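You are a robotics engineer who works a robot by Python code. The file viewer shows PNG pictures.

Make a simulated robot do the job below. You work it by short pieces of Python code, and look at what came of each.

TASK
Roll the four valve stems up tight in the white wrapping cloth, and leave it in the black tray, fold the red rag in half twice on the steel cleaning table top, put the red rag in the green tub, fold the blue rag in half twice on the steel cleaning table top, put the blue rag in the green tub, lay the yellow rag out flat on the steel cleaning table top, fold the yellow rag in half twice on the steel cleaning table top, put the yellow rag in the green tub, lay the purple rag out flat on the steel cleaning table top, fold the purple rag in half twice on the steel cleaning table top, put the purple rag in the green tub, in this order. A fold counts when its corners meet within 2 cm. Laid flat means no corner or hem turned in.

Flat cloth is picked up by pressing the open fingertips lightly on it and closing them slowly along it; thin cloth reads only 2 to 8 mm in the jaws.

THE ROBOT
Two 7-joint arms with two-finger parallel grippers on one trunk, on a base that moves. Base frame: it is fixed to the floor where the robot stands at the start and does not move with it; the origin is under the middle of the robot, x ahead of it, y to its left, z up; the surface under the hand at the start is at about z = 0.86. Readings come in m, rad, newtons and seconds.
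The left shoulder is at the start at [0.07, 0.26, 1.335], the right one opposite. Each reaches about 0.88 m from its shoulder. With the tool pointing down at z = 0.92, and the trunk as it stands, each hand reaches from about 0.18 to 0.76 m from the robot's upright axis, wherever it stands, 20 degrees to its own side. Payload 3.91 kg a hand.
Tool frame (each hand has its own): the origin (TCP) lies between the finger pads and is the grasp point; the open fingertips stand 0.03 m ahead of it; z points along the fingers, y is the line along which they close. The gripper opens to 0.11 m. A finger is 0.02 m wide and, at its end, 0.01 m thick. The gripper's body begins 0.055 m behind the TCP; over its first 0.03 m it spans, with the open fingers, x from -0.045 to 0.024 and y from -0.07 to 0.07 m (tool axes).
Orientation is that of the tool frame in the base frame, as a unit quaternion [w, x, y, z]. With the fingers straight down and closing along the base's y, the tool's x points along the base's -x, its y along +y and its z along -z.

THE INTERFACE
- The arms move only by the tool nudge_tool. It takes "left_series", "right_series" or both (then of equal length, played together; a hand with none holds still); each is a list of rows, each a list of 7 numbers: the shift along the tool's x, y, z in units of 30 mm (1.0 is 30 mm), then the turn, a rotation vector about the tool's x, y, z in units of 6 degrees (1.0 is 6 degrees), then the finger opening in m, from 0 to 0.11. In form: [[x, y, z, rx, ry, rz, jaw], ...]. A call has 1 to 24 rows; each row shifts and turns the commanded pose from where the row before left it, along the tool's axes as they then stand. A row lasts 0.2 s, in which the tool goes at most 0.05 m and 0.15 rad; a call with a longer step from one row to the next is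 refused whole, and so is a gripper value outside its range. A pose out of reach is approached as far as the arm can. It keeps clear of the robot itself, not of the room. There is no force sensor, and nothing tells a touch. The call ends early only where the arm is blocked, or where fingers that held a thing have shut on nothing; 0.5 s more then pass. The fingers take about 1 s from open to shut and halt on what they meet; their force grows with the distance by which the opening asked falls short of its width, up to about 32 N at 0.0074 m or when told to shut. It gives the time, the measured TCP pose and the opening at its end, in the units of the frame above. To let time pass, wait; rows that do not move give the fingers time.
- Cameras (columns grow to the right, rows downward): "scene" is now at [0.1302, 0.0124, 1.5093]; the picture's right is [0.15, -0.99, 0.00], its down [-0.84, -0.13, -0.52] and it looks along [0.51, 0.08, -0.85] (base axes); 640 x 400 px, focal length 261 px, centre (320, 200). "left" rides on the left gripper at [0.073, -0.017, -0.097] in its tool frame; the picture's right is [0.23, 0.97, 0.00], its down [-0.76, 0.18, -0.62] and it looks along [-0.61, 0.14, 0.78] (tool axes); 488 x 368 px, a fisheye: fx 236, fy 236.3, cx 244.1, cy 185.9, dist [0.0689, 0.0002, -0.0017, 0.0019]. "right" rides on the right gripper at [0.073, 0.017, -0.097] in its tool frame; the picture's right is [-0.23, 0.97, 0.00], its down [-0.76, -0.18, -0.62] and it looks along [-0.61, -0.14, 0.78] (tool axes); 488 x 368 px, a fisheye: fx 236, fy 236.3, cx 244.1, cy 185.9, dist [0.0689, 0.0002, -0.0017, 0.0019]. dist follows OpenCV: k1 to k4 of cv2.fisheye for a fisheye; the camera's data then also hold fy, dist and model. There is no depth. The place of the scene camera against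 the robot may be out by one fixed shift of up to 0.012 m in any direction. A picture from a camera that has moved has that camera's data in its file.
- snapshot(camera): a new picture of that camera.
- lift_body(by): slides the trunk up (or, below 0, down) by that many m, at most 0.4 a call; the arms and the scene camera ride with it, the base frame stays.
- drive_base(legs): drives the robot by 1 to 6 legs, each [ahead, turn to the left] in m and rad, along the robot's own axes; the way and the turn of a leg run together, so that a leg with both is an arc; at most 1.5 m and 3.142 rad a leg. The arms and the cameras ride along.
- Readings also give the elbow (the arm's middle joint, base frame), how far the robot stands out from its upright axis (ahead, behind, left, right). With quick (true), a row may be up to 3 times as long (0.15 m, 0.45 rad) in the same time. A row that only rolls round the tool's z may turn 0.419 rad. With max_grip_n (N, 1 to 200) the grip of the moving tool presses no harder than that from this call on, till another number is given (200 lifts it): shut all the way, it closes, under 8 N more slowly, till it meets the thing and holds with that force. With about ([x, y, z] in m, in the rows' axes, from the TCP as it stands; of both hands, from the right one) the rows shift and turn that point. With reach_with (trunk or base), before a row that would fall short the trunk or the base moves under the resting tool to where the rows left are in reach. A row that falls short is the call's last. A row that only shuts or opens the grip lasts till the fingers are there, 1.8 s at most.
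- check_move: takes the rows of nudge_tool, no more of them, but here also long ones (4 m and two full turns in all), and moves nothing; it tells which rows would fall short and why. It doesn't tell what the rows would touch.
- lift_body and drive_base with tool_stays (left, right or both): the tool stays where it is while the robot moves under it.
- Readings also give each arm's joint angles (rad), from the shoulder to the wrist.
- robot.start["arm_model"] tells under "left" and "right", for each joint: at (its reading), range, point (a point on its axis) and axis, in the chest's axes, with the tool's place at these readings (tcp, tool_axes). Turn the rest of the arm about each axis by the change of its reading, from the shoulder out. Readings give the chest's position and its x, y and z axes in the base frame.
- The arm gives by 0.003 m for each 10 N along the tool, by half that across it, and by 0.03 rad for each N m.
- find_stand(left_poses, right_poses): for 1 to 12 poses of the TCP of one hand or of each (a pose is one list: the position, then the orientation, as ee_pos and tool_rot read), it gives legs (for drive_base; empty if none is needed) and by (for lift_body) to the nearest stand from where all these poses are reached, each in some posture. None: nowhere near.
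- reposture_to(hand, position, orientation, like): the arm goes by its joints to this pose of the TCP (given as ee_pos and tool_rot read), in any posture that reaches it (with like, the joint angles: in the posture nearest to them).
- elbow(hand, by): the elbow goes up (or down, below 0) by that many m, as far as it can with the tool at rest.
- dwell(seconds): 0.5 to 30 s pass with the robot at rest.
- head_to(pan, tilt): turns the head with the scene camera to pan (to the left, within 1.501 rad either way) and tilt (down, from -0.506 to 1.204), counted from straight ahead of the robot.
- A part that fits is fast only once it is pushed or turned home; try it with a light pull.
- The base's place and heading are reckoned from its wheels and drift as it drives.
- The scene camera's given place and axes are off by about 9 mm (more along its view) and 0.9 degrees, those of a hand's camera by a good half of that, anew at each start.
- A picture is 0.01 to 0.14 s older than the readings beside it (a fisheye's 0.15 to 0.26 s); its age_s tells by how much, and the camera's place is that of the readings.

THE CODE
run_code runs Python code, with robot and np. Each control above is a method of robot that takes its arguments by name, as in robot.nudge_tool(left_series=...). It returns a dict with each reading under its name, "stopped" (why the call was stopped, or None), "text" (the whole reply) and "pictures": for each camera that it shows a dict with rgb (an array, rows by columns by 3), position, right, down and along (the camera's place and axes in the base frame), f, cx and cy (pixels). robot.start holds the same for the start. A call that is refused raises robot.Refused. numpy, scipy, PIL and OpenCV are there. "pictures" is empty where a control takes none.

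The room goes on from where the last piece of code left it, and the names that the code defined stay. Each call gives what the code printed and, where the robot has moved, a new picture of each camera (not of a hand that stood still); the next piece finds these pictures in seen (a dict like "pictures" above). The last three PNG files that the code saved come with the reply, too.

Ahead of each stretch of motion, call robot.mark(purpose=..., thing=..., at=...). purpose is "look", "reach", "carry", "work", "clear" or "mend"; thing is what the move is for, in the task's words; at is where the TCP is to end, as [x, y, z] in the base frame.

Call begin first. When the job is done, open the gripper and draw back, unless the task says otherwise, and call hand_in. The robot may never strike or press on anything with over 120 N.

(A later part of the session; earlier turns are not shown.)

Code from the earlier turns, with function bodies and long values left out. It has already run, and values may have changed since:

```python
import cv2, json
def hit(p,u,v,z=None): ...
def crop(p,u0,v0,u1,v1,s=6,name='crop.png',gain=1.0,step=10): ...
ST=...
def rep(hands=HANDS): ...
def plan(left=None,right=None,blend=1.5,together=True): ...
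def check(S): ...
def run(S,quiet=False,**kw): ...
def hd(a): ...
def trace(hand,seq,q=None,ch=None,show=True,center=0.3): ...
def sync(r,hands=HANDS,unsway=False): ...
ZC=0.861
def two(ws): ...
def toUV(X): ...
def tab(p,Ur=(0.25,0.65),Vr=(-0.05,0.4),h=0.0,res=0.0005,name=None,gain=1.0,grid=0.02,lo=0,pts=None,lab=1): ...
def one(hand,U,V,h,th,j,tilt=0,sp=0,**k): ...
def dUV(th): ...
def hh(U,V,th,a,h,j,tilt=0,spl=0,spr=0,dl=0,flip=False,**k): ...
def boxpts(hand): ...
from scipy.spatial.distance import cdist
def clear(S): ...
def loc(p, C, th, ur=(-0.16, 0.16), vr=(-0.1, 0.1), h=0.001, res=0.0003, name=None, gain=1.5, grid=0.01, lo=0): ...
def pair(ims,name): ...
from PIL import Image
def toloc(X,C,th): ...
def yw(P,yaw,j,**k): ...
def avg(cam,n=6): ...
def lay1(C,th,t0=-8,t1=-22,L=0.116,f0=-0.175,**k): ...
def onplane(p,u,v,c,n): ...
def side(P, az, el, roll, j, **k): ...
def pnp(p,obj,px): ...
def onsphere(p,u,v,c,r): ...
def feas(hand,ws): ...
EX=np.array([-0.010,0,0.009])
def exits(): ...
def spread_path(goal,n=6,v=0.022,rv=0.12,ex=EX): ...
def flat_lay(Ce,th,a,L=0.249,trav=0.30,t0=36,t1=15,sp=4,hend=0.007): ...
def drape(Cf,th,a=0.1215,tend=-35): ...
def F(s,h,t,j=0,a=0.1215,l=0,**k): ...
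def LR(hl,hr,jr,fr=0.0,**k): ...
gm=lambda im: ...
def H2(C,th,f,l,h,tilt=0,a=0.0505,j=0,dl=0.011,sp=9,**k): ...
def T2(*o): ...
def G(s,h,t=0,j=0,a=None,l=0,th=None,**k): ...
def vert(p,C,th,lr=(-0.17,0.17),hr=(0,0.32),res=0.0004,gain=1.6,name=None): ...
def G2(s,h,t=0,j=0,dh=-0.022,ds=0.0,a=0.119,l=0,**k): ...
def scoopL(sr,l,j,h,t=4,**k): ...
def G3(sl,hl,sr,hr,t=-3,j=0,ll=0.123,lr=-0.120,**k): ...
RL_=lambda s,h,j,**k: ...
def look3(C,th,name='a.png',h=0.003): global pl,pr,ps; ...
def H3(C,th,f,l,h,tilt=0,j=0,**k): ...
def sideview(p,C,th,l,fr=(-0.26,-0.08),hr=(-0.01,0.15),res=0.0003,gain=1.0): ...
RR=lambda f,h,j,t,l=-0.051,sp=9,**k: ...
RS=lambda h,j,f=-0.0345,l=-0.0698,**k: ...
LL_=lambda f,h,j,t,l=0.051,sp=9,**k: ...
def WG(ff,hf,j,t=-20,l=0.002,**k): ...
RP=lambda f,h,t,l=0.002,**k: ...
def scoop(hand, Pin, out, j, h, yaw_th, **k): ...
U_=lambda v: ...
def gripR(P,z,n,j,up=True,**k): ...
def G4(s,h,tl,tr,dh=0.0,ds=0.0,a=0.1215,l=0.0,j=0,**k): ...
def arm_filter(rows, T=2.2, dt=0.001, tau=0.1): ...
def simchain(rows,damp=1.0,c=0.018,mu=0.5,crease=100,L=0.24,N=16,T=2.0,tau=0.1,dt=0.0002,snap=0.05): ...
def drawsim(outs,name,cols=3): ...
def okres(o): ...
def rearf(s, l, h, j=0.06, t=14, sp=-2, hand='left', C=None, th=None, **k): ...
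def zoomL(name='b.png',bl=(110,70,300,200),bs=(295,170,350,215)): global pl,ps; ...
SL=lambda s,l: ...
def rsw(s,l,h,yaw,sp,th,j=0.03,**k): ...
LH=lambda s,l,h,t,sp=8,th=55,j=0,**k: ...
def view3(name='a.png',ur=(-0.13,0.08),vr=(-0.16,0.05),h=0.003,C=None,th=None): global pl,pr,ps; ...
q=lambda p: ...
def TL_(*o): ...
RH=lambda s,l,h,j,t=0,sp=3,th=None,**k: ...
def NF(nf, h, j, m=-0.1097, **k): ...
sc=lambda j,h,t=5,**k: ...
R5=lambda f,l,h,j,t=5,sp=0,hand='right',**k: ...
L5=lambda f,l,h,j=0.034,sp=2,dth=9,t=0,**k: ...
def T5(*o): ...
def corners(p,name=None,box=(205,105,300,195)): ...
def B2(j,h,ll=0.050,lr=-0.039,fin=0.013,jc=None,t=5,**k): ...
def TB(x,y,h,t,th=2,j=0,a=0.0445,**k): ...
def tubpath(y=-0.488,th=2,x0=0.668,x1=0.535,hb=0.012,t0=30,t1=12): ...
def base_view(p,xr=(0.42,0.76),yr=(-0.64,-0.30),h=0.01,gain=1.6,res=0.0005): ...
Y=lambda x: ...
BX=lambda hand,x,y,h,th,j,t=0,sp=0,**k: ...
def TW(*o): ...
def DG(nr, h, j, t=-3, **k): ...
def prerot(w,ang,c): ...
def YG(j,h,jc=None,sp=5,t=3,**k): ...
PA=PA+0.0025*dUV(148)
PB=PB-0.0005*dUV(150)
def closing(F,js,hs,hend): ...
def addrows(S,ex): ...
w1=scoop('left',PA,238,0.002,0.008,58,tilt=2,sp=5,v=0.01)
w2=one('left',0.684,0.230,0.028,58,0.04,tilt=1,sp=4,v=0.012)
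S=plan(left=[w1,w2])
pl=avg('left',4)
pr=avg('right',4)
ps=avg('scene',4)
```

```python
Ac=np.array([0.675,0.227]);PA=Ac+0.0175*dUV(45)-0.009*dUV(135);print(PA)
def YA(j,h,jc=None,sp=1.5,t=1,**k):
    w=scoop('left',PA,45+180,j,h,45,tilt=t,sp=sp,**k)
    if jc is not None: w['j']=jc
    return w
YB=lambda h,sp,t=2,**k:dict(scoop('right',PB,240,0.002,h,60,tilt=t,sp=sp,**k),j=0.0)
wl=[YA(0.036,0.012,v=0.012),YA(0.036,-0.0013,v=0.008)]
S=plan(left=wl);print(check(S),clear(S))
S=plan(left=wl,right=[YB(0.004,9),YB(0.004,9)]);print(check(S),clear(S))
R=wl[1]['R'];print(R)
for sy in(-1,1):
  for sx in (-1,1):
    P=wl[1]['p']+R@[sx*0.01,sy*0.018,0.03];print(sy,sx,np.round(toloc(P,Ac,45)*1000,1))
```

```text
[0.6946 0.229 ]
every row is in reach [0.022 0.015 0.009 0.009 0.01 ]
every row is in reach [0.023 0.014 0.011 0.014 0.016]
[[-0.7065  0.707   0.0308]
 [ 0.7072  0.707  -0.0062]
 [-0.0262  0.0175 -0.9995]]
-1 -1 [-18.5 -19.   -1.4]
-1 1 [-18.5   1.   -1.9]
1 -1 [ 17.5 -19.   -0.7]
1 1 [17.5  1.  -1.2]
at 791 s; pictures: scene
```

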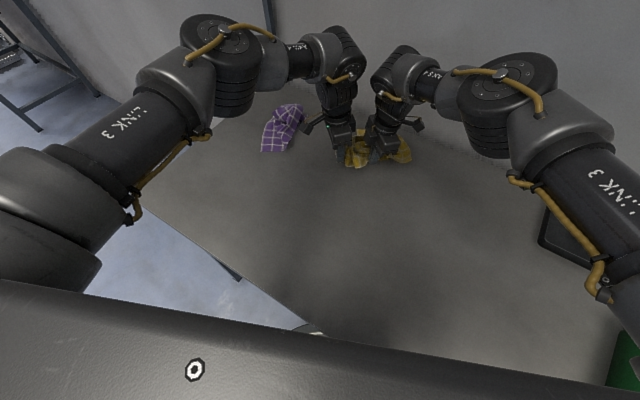

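```python
def near(wL,wR):
    A,B=boxpts('left'),boxpts('right');d=cdist(wL['p']+A@wL['R'].T,wR['p']+B@wR['R'].T);i,j=np.unravel_index(d.argmin(),d.shape);return round(d.min(),4),A[i].round(3),B[j].round(3)
for sp in (5,9,13):
    print(sp,near(wl[1],YB(0.004,sp)))
print(near(dict(p=ST['cmd']['left'][0],R=ST['cmd']['left'][1]),YB(0,5)))
```

```text
5 (np.float64(0.0124), array([-0.045,  0.05 , -0.055]), array([-0.045, -0.07 , -0.055]))
9 (np.float64(0.016), array([-0.045,  0.05 , -0.055]), array([-0.045, -0.07 , -0.055]))
13 (np.float64(0.0194), array([-0.045,  0.07 , -0.055]), array([-0.045, -0.07 , -0.055]))
(np.float64(0.0224), array([-0.045,  0.03 , -0.055]), array([-0.045, -0.07 , -0.085]))
at 791 s; pictures: none, as the robot has not moved
```

```python
YB=lambda h,sp,t=2,yaw=50,**k:one('right',0.7328,0.1404,h,yaw,0.0,tilt=t,sp=sp,**k)
wl=[YA(0.036,0.014,v=0.008),YA(0.036,-0.0013,v=0.008)]
S=plan(left=wl,right=[YB(0.005,9),YB(0.006,9)]);print(check(S),clear(S))
robot.mark(purpose='reach',thing='yellow rag',at=list(wl[-1]['p']))
run(S)
pl2=pl;pl=avg('left',4);pr=avg('right',4)
pair([crop(q(pl),170,80,330,230,s=6,name=None),crop(q(pr),190,80,330,230,s=6,name=None)],'a.png')
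loc(q(pl),Ac,45,ur=(-0.04,0.06),vr=(-0.05,0.03),h=0.001,res=0.00015,gain=1.1,name='b.png')
```

```text
every row is in reach [0.025 0.023 0.018 0.016 0.019 0.021]
left p=[0.6182 0.3561 0.8913] err_mm=[0.1 0.3 1.6] rot_err=0.003 gap=0.0367 q=[ 1.48 -0.16 -2.08  0.7  -1.13  0.3   1.13]
right p=[0.6897 0.2859 0.8967] err_mm=[-0.8  0.   0.1] rot_err=0.004 gap=0.0017 q=[ 1.48 -0.08 -2.07  0.68 -1.05  0.42  0.64]
t=793.2 stopped=None chest=[0.1272, -0.044, 1.2816]
at 793 s; pictures: scene, right, left, a.png, b.png
```

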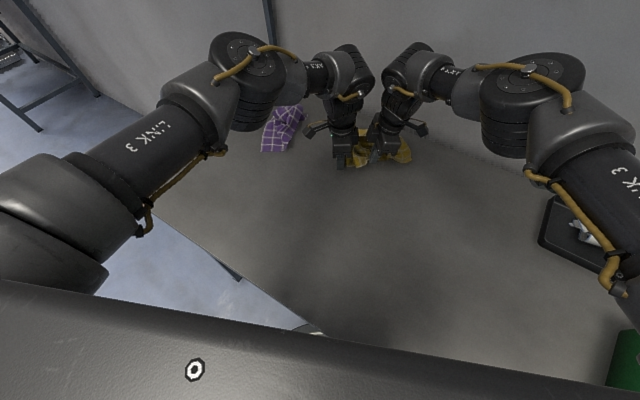

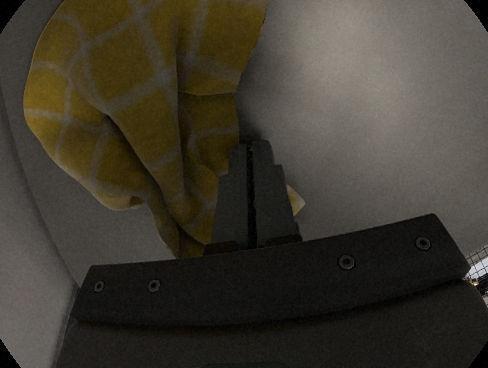

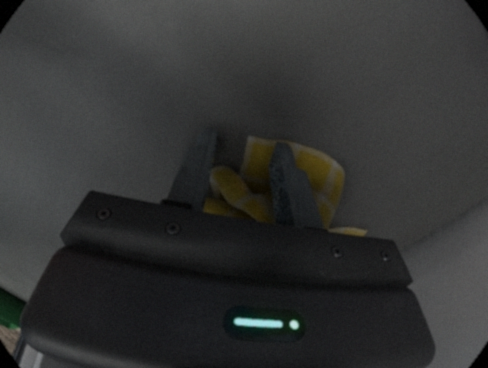

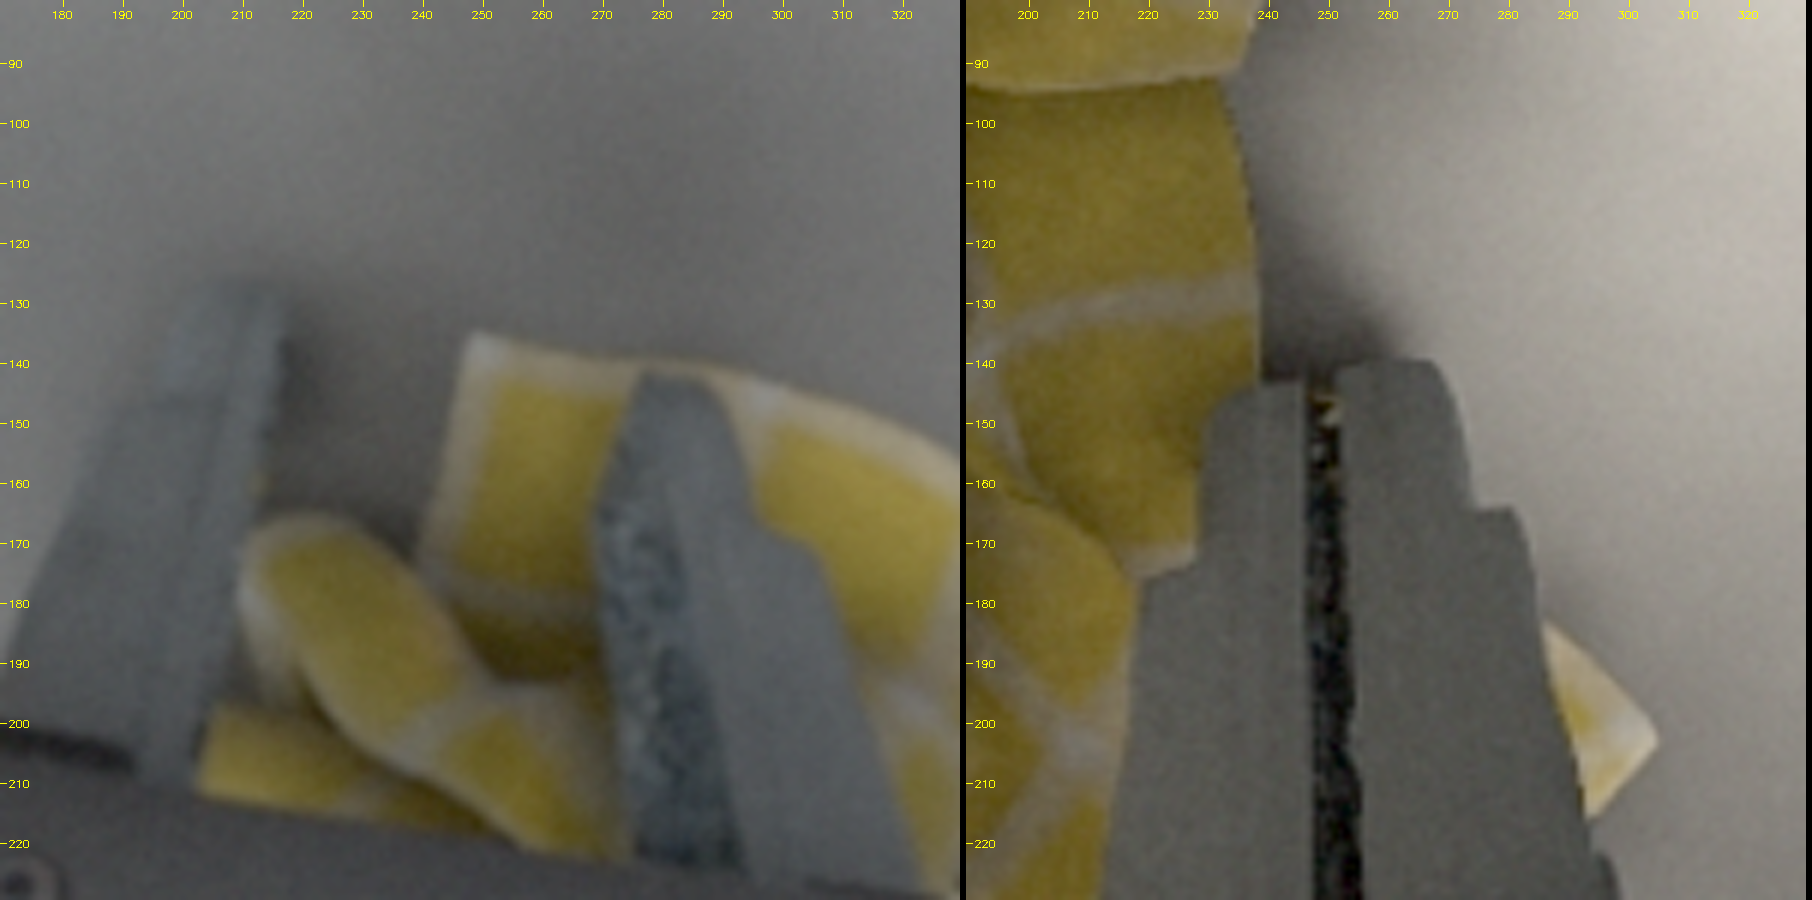

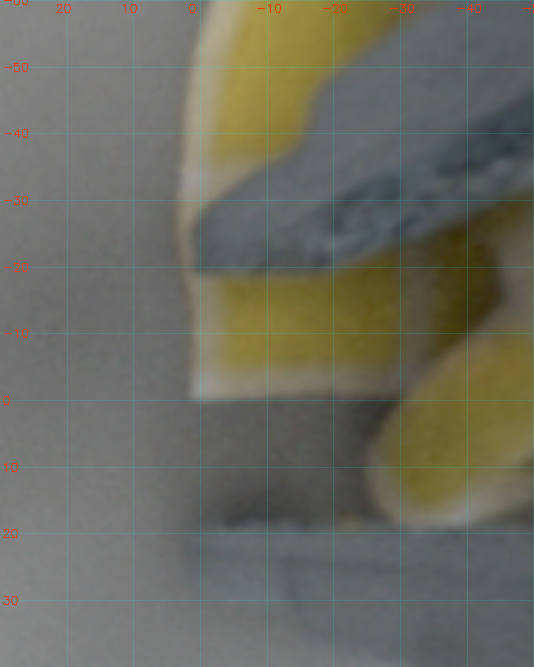

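```python
robot.mark(purpose='work',thing='yellow rag',at=list(YA(0.002,-0.001)['p']))
S={'left':[(w['p'],w['R'],w['j']) for w in [YA(j,-0.0013) for j in (0.030,0.024,0.018,0.012)]]}
run(S)
pl=avg('left',4)
crop(q(pl),190,100,310,210,s=7,name='a.png');
```

```text
left p=[0.6267 0.3638 0.8915] err_mm=[ 0.1 -0.5  1.8] rot_err=0.004 gap=0.0109 q=[ 1.46 -0.22 -2.16  0.56 -1.12  0.4   1.07]
t=794.3 stopped=None chest=[0.1272, -0.0442, 1.2816]
at 794 s; pictures: scene, left, a.png
```

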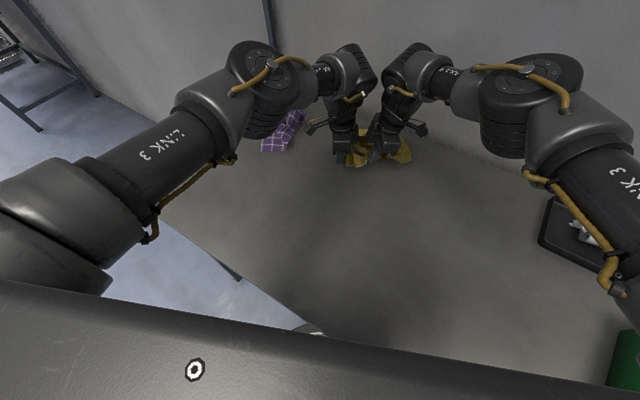

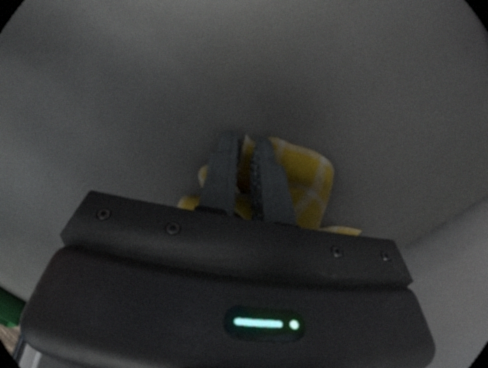

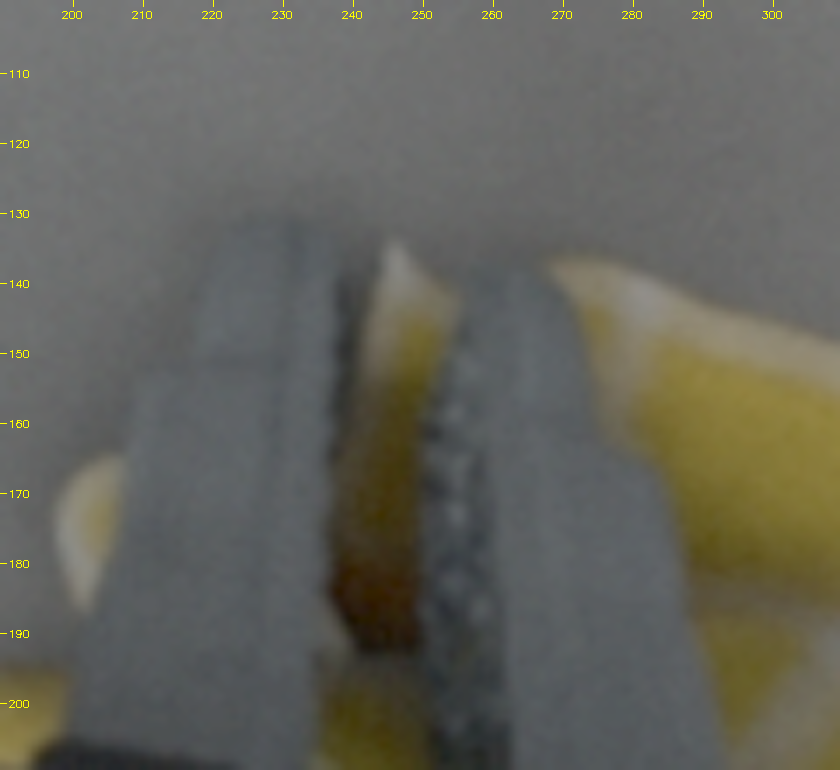

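```python
pl3=pl
pair([loc(q(p),Ac,45,ur=(-0.04,0.08),vr=(-0.05,0.03),h=0.001,res=0.00015,gain=1.1) for p in (pl2,pl3)],'a.png')
```

```text
at 794 s; pictures: a.png
```

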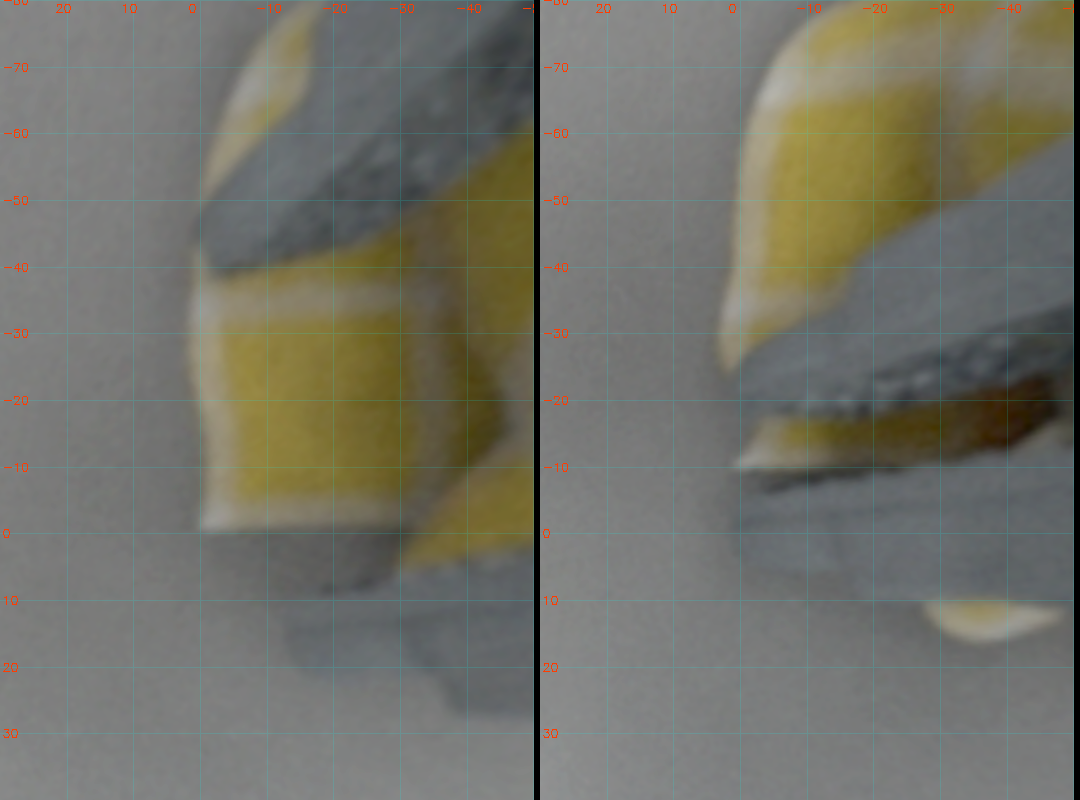

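```python
S={'left':[(w['p'],w['R'],w['j']) for w in [YA(0.006,-0.0012),YA(0.002,-0.0008,jc=0),YA(0.002,-0.0005,jc=0),YA(0.002,-0.0004,jc=0)]]}
run(S)
pl=avg('left',4)
crop(q(pl),190,100,310,210,s=7,name='a.png');
```

```text
left p=[0.6295 0.3669 0.8918] err_mm=[-0.7 -1.   1.2] rot_err=0.006 gap=0.0000 q=[ 1.46 -0.24 -2.19  0.52 -1.12  0.44  1.06]
t=795.2 stopped=None chest=[0.1272, -0.044, 1.2803]
at 795 s; pictures: scene, left, a.png
```

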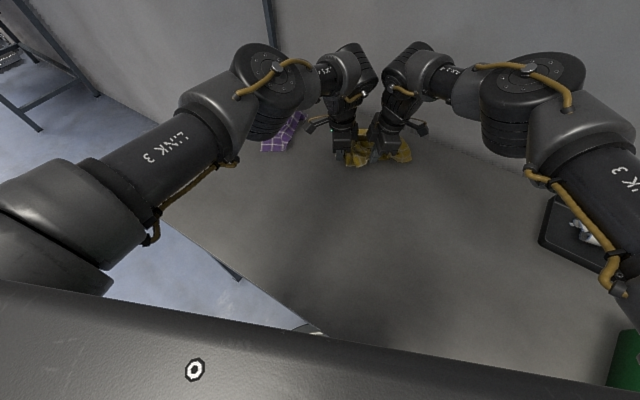

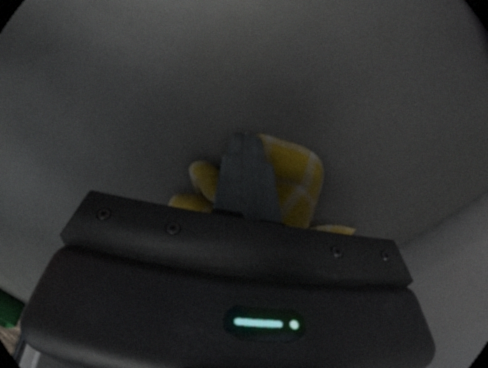

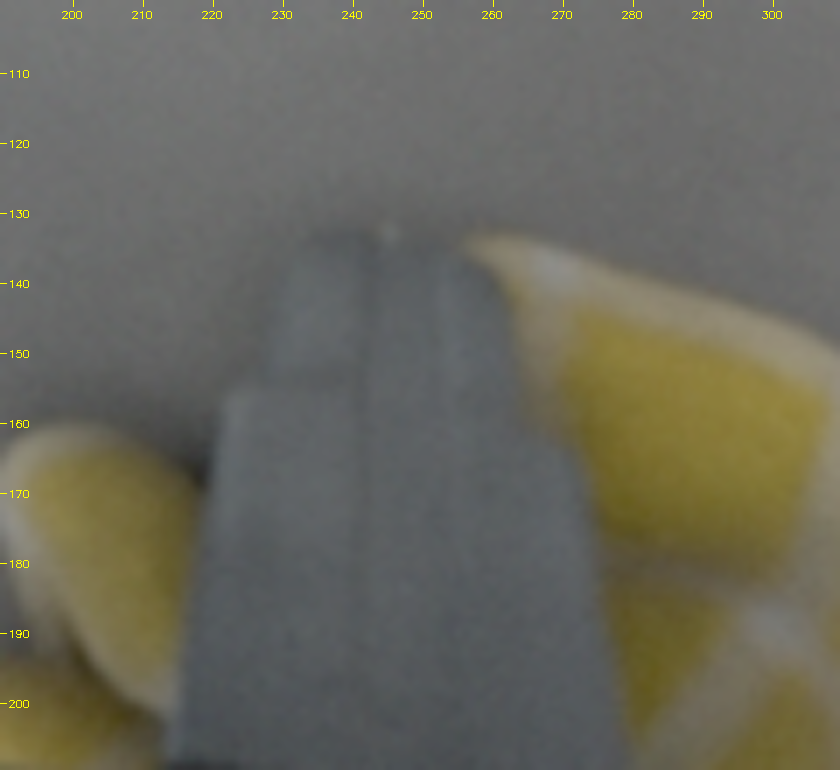

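```python
wl=[one('left',0.689,0.228,0.022,45,0.0,tilt=3,sp=4,v=0.01)];wr=[one('right',0.729,0.136,0.024,48,0.0,tilt=3,sp=9,v=0.01)]
S=plan(left=wl,right=wr);print(check(S),clear(S))
robot.mark(purpose='carry',thing='yellow rag',at=list(wl[-1]['p']))
run(S)
pl=avg('left',4);pr=avg('right',4)
pair([crop(q(pl),170,90,330,230,s=6,name=None),crop(q(pr),190,90,330,230,s=6,name=None)],'a.png')
```

```text
every row is in reach [0.021 0.023 0.025 0.026]
left p=[0.6236 0.3666 0.9116] err_mm=[-0.4 -0.  -1.3] rot_err=0.006 gap=0.0000 q=[ 1.52 -0.1  -2.01  0.79 -1.13  0.25  1.13]
right p=[0.6876 0.2805 0.914 ] err_mm=[ 0.4  0.2 -0.6] rot_err=0.005 gap=0.0017 q=[ 1.52  0.   -1.98  0.85 -1.07  0.31  0.71]
t=796.7 stopped=None chest=[0.1279, -0.0436, 1.2805]
at 797 s; pictures: scene, right, left, a.png
```

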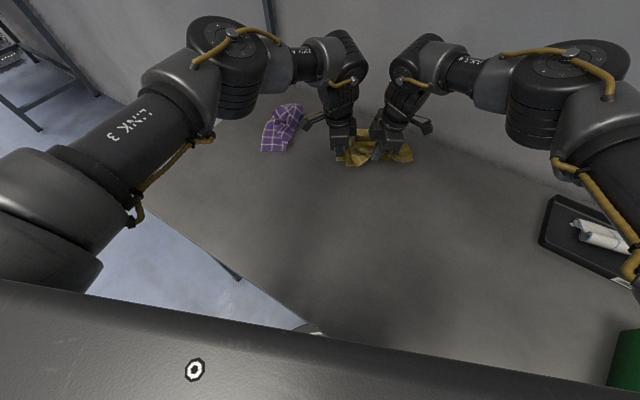

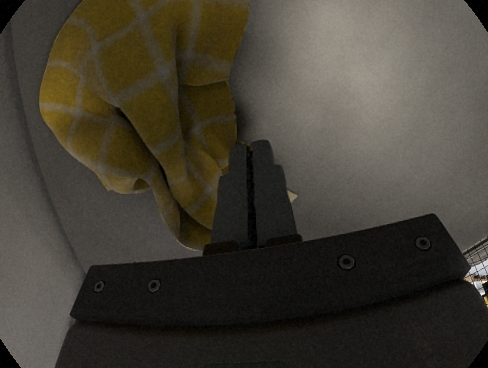

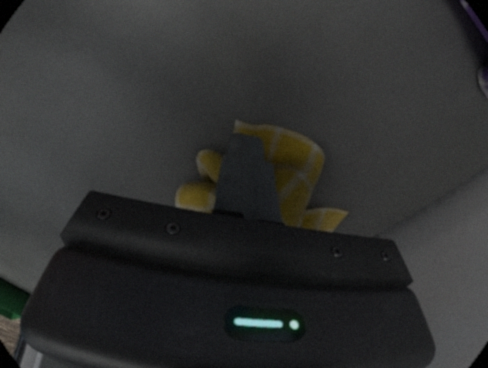

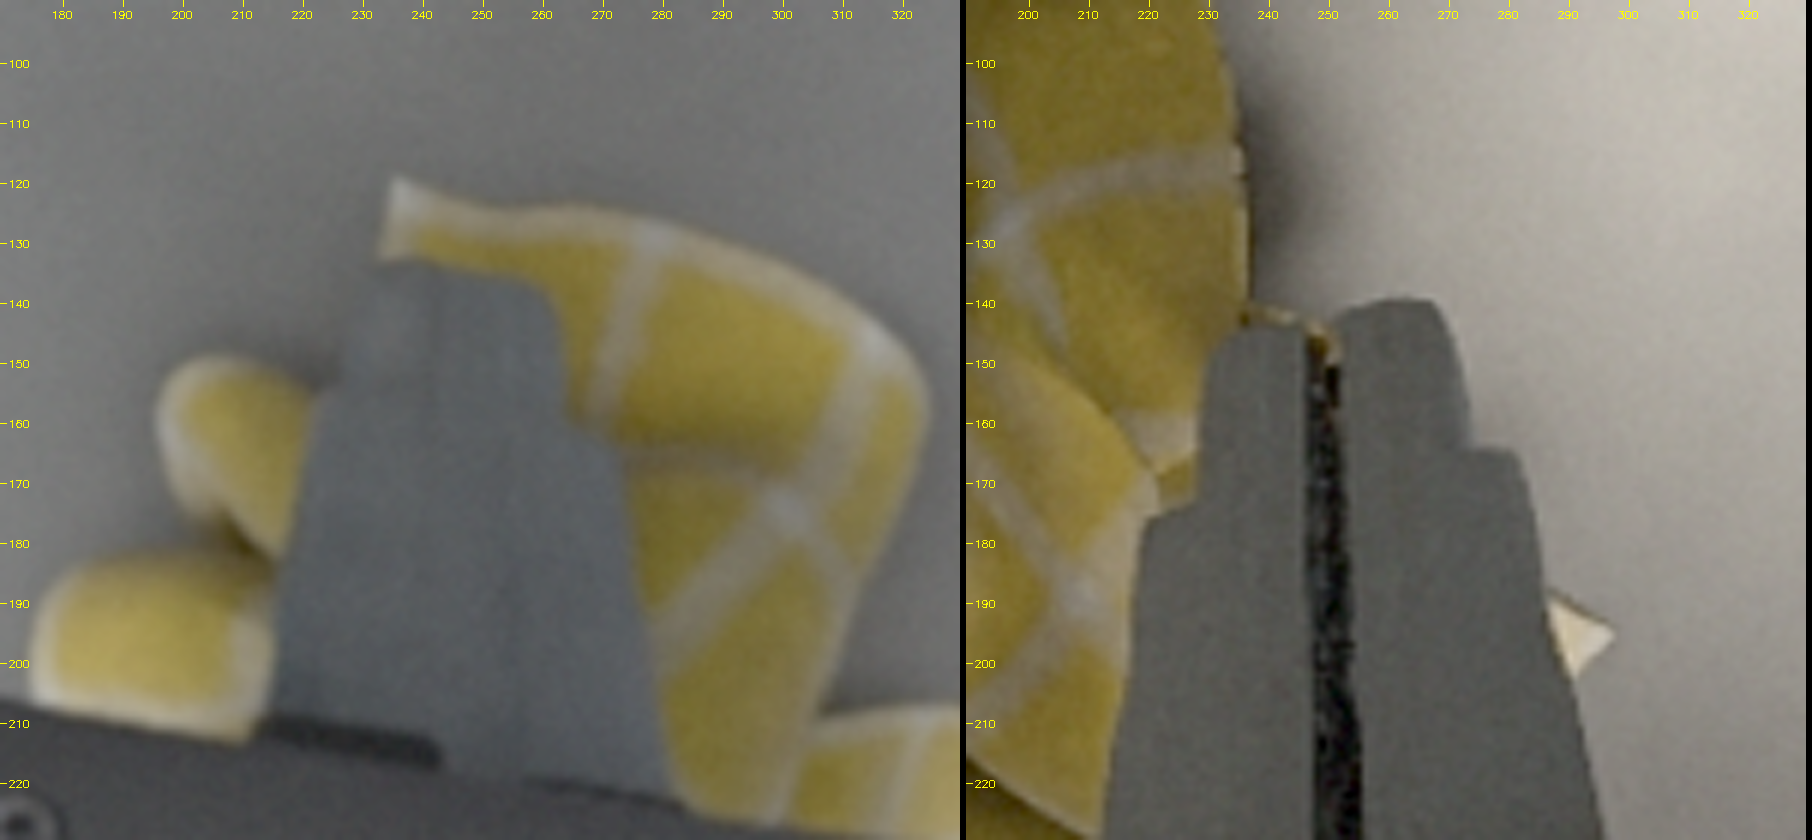

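```python
ps=avg('scene',6)
print(T2((pl,235,118.5),(pr,297.5,195)))
print(toloc(hit(pl,235,118.5,ZC+0.002),Ac,45),toloc(hit(pl,279,130,ZC+0.002),Ac,45))
pair([loc(q(p),Ac,45,ur=(-0.04,0.10),vr=(-0.09,0.03),h=0.002,res=0.0002,gain=1.1) for p in (pl,ps)],'a.png')
crop(q(ps),320,125,420,185,s=12,name='b.png');
```

```text
(array([ 0.6665,  0.2116, -0.0175]), [np.float64(0.0212), np.float64(0.0212)])
[0.0037 0.0038 0.002 ] [0.036  0.0017 0.002 ]
at 797 s; pictures: a.png, b.png
```

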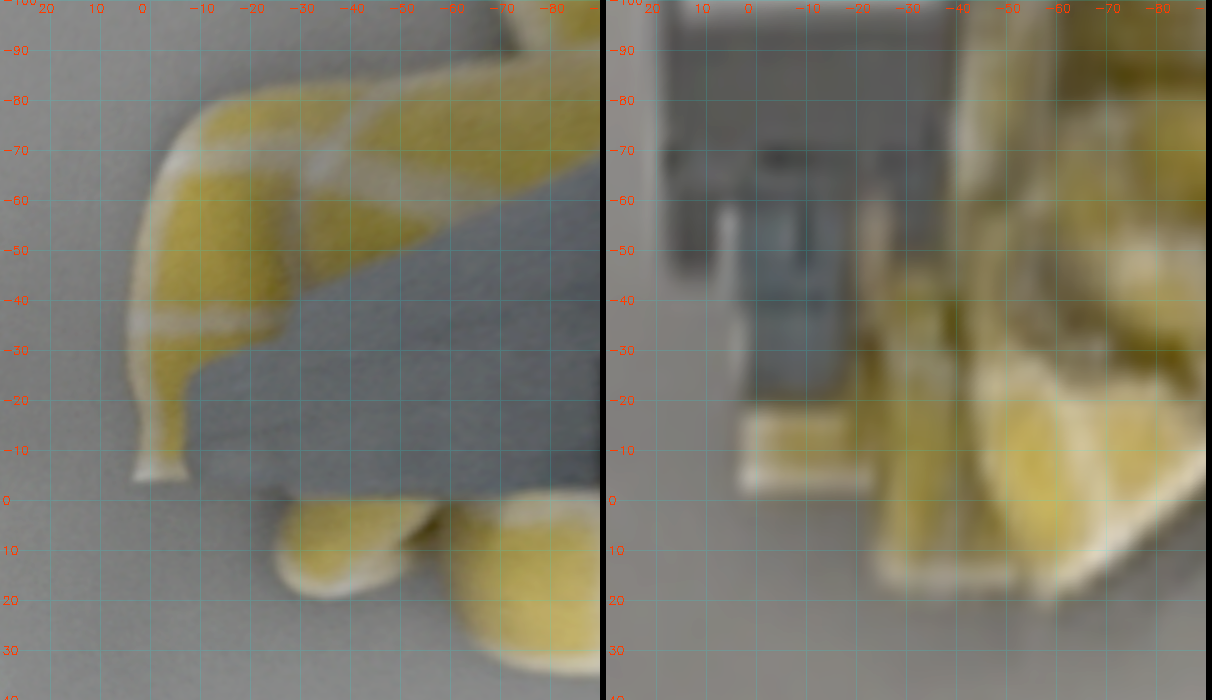

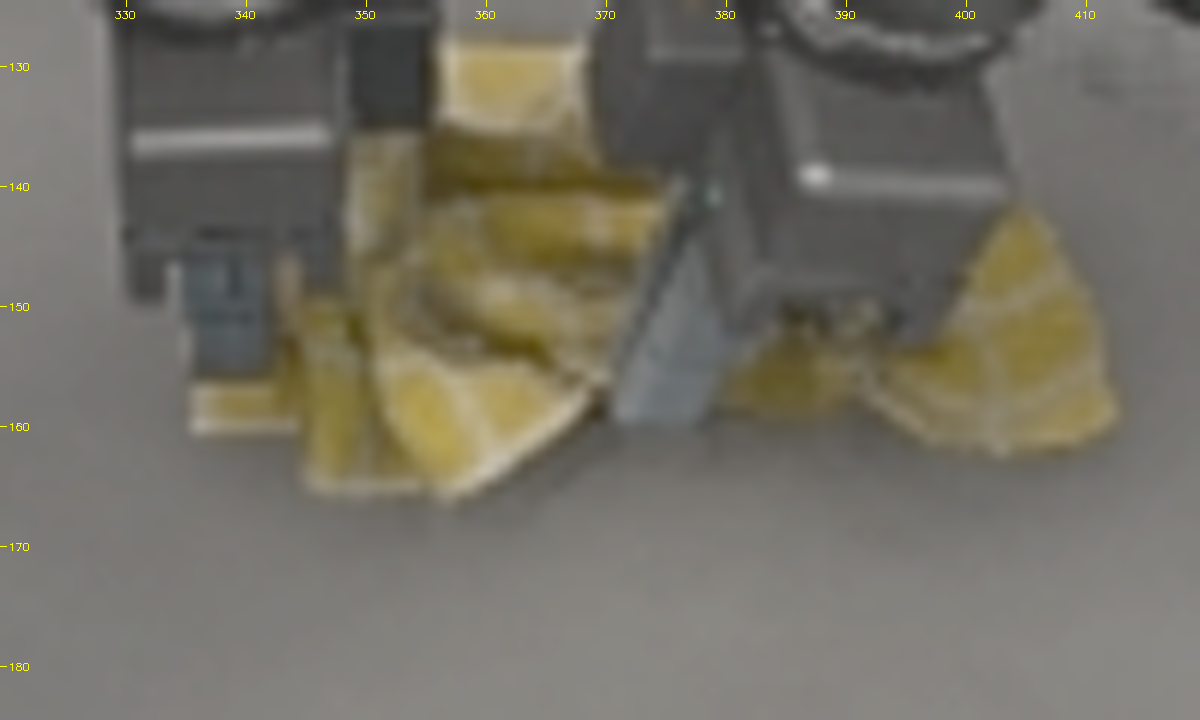

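```python
PA=Ac+0.027*dUV(45)-0.006*dUV(135);print(PA)
wl=[YA(0.036,0.014,v=0.008,n=2),YA(0.036,-0.0012,v=0.008)]
S=plan(left=wl);print(check(S),clear(S))
def YA2(j,h,back,jc=None):
    w=YA(j,h,jc=jc);w['p']=w['p']-back*hd(45);return w
cl=[YA2(0.030,-0.0012,0.001),YA2(0.024,-0.0012,0.002),YA2(0.018,-0.0011,0.003),YA2(0.012,-0.001,0.004)]
S['left']+=[(w['p'],w['R'],w['j']) for w in cl]
print(check(S),clear(S));trace('left',S['left']);
robot.mark(purpose='mend',thing='yellow rag',at=list(cl[-1]['p']))
run(S)
pl=avg('left',4)
crop(q(pl),190,100,310,210,s=7,name='a.png');
```

```text
[0.7009 0.2367]
every row is in reach [0.026 0.027 0.027 0.024 0.023 0.024]
every row is in reach [0.026 0.027 0.027 0.024 0.023 0.024 0.023 0.023 0.024 0.024]
[[ 1.5216 -0.1006 -2.0369  0.7944 -1.1163  0.2643  1.1445  0.0229  0.    ]
 [ 1.5228 -0.1308 -2.09    0.7555 -1.1092  0.3192  1.1492  0.0549  0.    ]
 [ 1.5228 -0.1611 -2.1533  0.7202 -1.0925  0.3799  1.1615  0.0633  0.    ]
 [ 1.5148 -0.1749 -2.188   0.7015 -1.0735  0.4058  1.1699  0.0347  0.    ]
 [ 1.5034 -0.1818 -2.2042  0.6867 -1.0599  0.4137  1.1715  0.0162  0.    ]
 [ 1.499  -0.1845 -2.2107  0.6809 -1.0546  0.4171  1.1722  0.0065  0.    ]
 [ 1.4999 -0.1921 -2.2332  0.668  -1.0427  0.4389  1.1767  0.0225  0.    ]
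 [ 1.5014 -0.1996 -2.2588  0.6571 -1.0279  0.4627  1.1846  0.0256  0.    ]
 [ 1.5031 -0.207  -2.2854  0.6472 -1.012   0.4869  1.1942  0.0266  0.    ]
 [ 1.5047 -0.2142 -2.3127  0.6377 -0.9951  0.5113  1.205   0.0273  0.    ]]
left p=[0.6282 0.3703 0.8916] err_mm=[-0.2 -0.   1.6] rot_err=0.003 gap=0.0099 q=[ 1.46 -0.23 -2.17  0.51 -1.13  0.43  1.03]
t=799.1 stopped=None chest=[0.1275, -0.044, 1.2804]
at 799 s; pictures: scene, left, a.png
```

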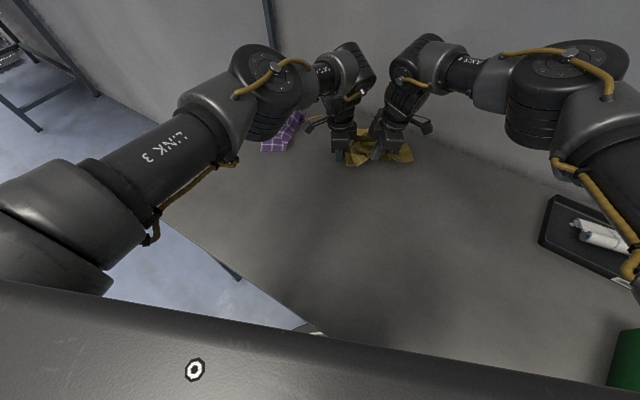

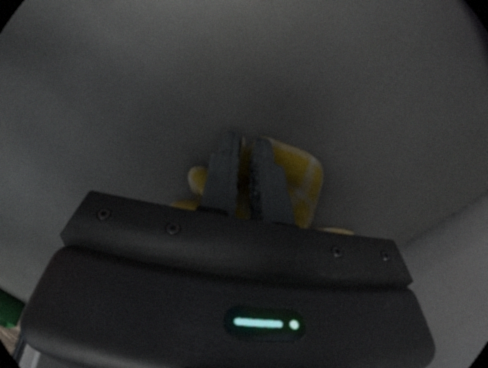

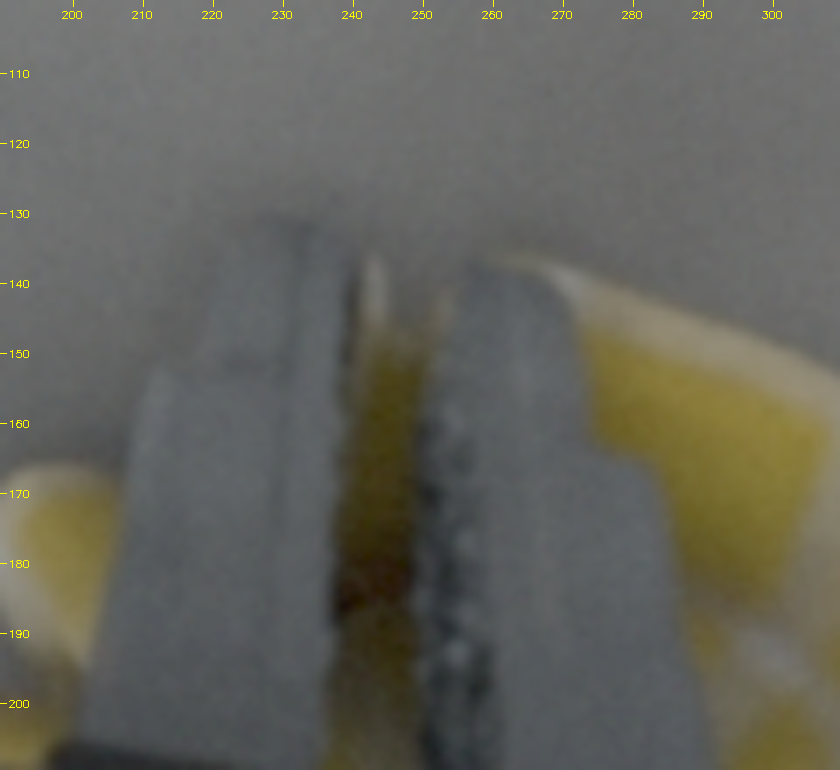

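```python
S={'left':[(w['p'],w['R'],w['j']) for w in [YA2(0.007,-0.0006,0.005),YA2(0.004,-0.0002,0.005,jc=0),YA2(0.004,0.0002,0.005,jc=0),YA2(0.004,0.0004,0.005,jc=0)]]}
run(S)
pl=avg('left',4)
crop(q(pl),190,100,310,210,s=7,name='a.png');print(EX)
```

```text
left p=[0.6301 0.3717 0.8917] err_mm=[-0.4 -0.8  0.3] rot_err=0.004 gap=0.0020 q=[ 1.46 -0.24 -2.22  0.5  -1.1   0.48  1.06]
t=799.9 stopped=None chest=[0.1273, -0.044, 1.2806]
[-0.01   0.     0.009]
at 800 s; pictures: scene, left, a.png
```

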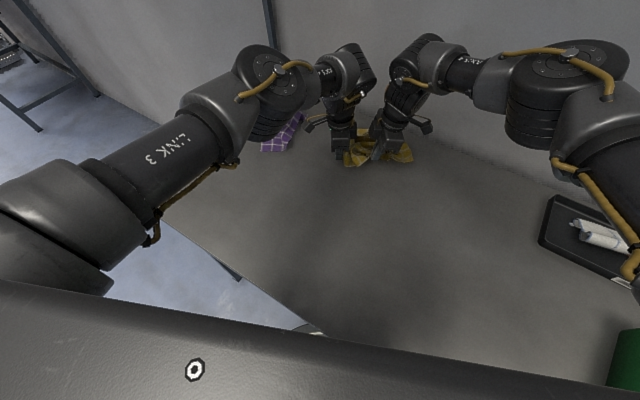

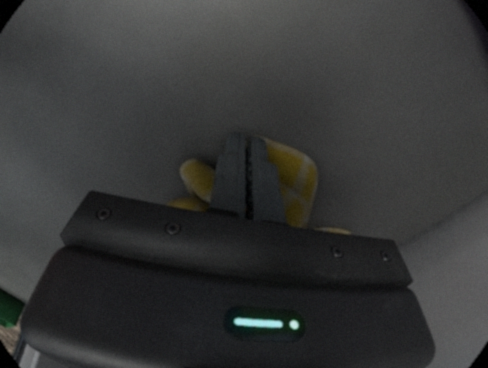

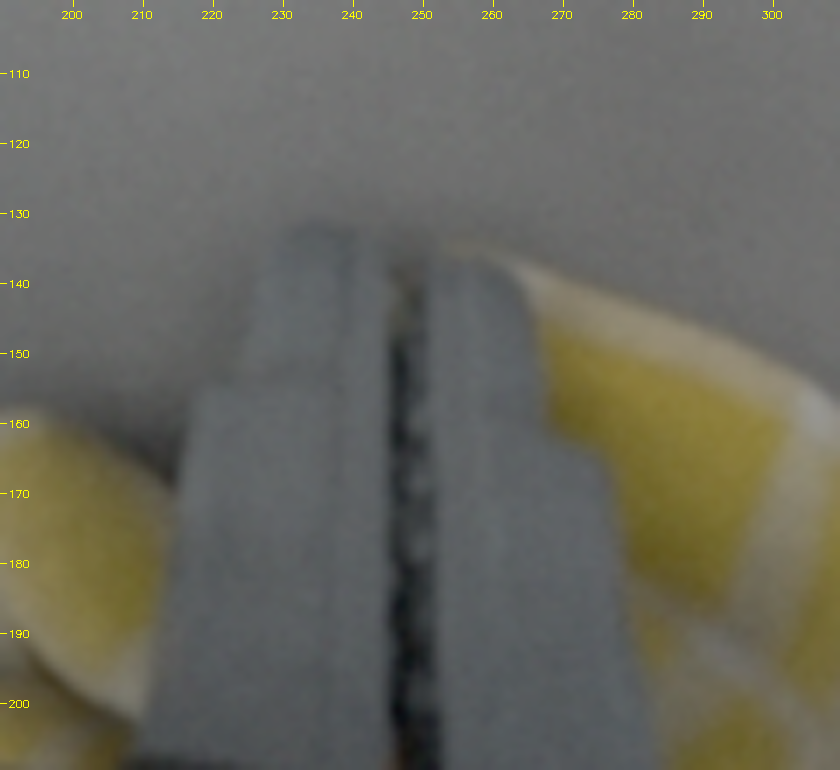

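```python
thY=36;CY=np.array([0.553,0.126]);CeY=CY-0.125*dUV(thY)
goal=hh(*(CeY+0.295*dUV(thY)),thY,0.098,0.305,0,tilt=34,spl=4,spr=4)
robot.mark(purpose='carry',thing='yellow rag',at=list(goal[0]['p']))
r=robot.lift_body(by=0.055);sync(r,unsway=True);rep()
ws=spread_path(goal,ex=np.array([0,0,0.025]))
S=plan(**two(ws));print(len(S['left']),check(S),clear(S))
np.set_printoptions(precision=2,suppress=True,linewidth=160)
print(trace('left',S['left'],show=False)[::3]);print(trace('right',S['right'],show=False)[::3])
np.set_printoptions(precision=4)
print([np.round(toUV(w[0]['p']),3) for w in ws]);print([np.round(toUV(w[1]['p']),3) for w in ws])
```

```text
left p=[0.6306 0.3727 0.9448] err_mm=[ 0.5  0.2 -0.4] rot_err=0.001 gap=0.0020 q=[ 1.45 -0.24 -2.22  0.49 -1.1   0.48  1.05]
right p=[0.688  0.2806 0.9684] err_mm=[ 0.5  0.2 -0.4] rot_err=0.001 gap=0.0017 q=[ 1.52  0.   -2.    0.85 -1.06  0.32  0.72]
t=801.2 stopped=None chest=[0.1285, -0.0434, 1.3363]
edge now 0.107, goal 0.197
14 every row is in reach [0.026 0.028 0.032 0.036 0.042 0.049 0.057 0.066 0.074 0.083 0.093 0.104 0.114 0.118]
[[ 1.51 -0.19 -2.22  0.65 -1.05  0.43  1.15  0.16  0.  ]
 [ 1.61 -0.   -1.96  1.05 -1.14  0.08  1.21  0.12  0.  ]
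 [ 1.74  0.1  -1.95  1.35 -1.12 -0.05  1.34  0.09  0.  ]
 [ 1.86  0.19 -1.95  1.56 -1.11 -0.14  1.41  0.07  0.  ]
 [ 1.98  0.27 -1.95  1.72 -1.11 -0.22  1.43  0.05  0.  ]]
[[ 1.53  0.02 -1.98  0.9  -1.06  0.29  0.75  0.05  0.  ]
 [ 1.63  0.13 -1.91  1.21 -1.06  0.09  0.95  0.09  0.  ]
 [ 1.75  0.19 -1.9   1.43 -1.07 -0.04  1.13  0.07  0.  ]
 [ 1.86  0.23 -1.92  1.59 -1.08 -0.14  1.28  0.05  0.  ]
 [ 1.97  0.26 -1.94  1.71 -1.11 -0.21  1.41  0.04  0.  ]]
[array([0.689, 0.237, 0.125]), array([0.684, 0.241, 0.166]), array([0.677, 0.247, 0.206]), array([0.67 , 0.256, 0.247]), array([0.661, 0.268, 0.288]), array([0.652, 0.28 , 0.33 ])]
[array([0.729, 0.13 , 0.146]), array([0.728, 0.127, 0.184]), array([0.728, 0.122, 0.221]), array([0.729, 0.115, 0.258]), array([0.731, 0.107, 0.295]), array([0.734, 0.097, 0.33 ])]
at 801 s; pictures: scene, right, left
```

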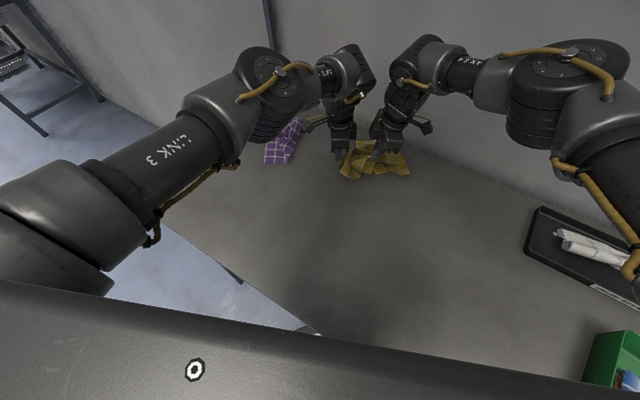

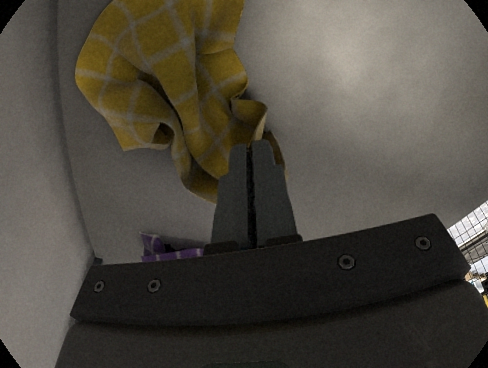

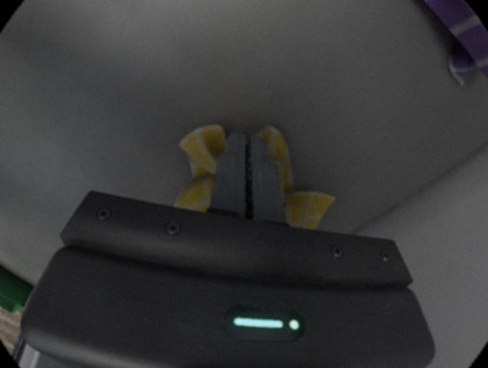

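```python
run(S)
ps=avg('scene',5);pl=avg('left',3);pr=avg('right',3)
Ch=CeY+0.30*dUV(thY)
vert(q(ps),Ch,thY,lr=(-0.18,0.18),hr=(-0.02,0.34),res=0.0005,gain=1.1,name='a.png')
pair([gm(cv2.resize(pl['rgb'],None,fx=1.6,fy=1.6,interpolation=cv2.INTER_CUBIC)),gm(cv2.resize(pr['rgb'],None,fx=1.6,fy=1.6,interpolation=cv2.INTER_CUBIC))],'b.png')
```

```text
left p=[0.58   0.4099 1.1909] err_mm=[0.1 0.6 0.1] rot_err=0.006 gap=0.0020 q=[ 1.92  0.3  -1.83  1.72 -1.21 -0.26  1.4 ]
right p=[0.6956 0.2477 1.1916] err_mm=[-1.9  0.4  0.8] rot_err=0.007 gap=0.0017 q=[ 1.89  0.28 -1.77  1.7  -1.26 -0.29  1.38]
t=805.1 stopped=None chest=[0.1281, -0.0435, 1.3356]
at 806 s; pictures: scene, right, left, a.png, b.png
```

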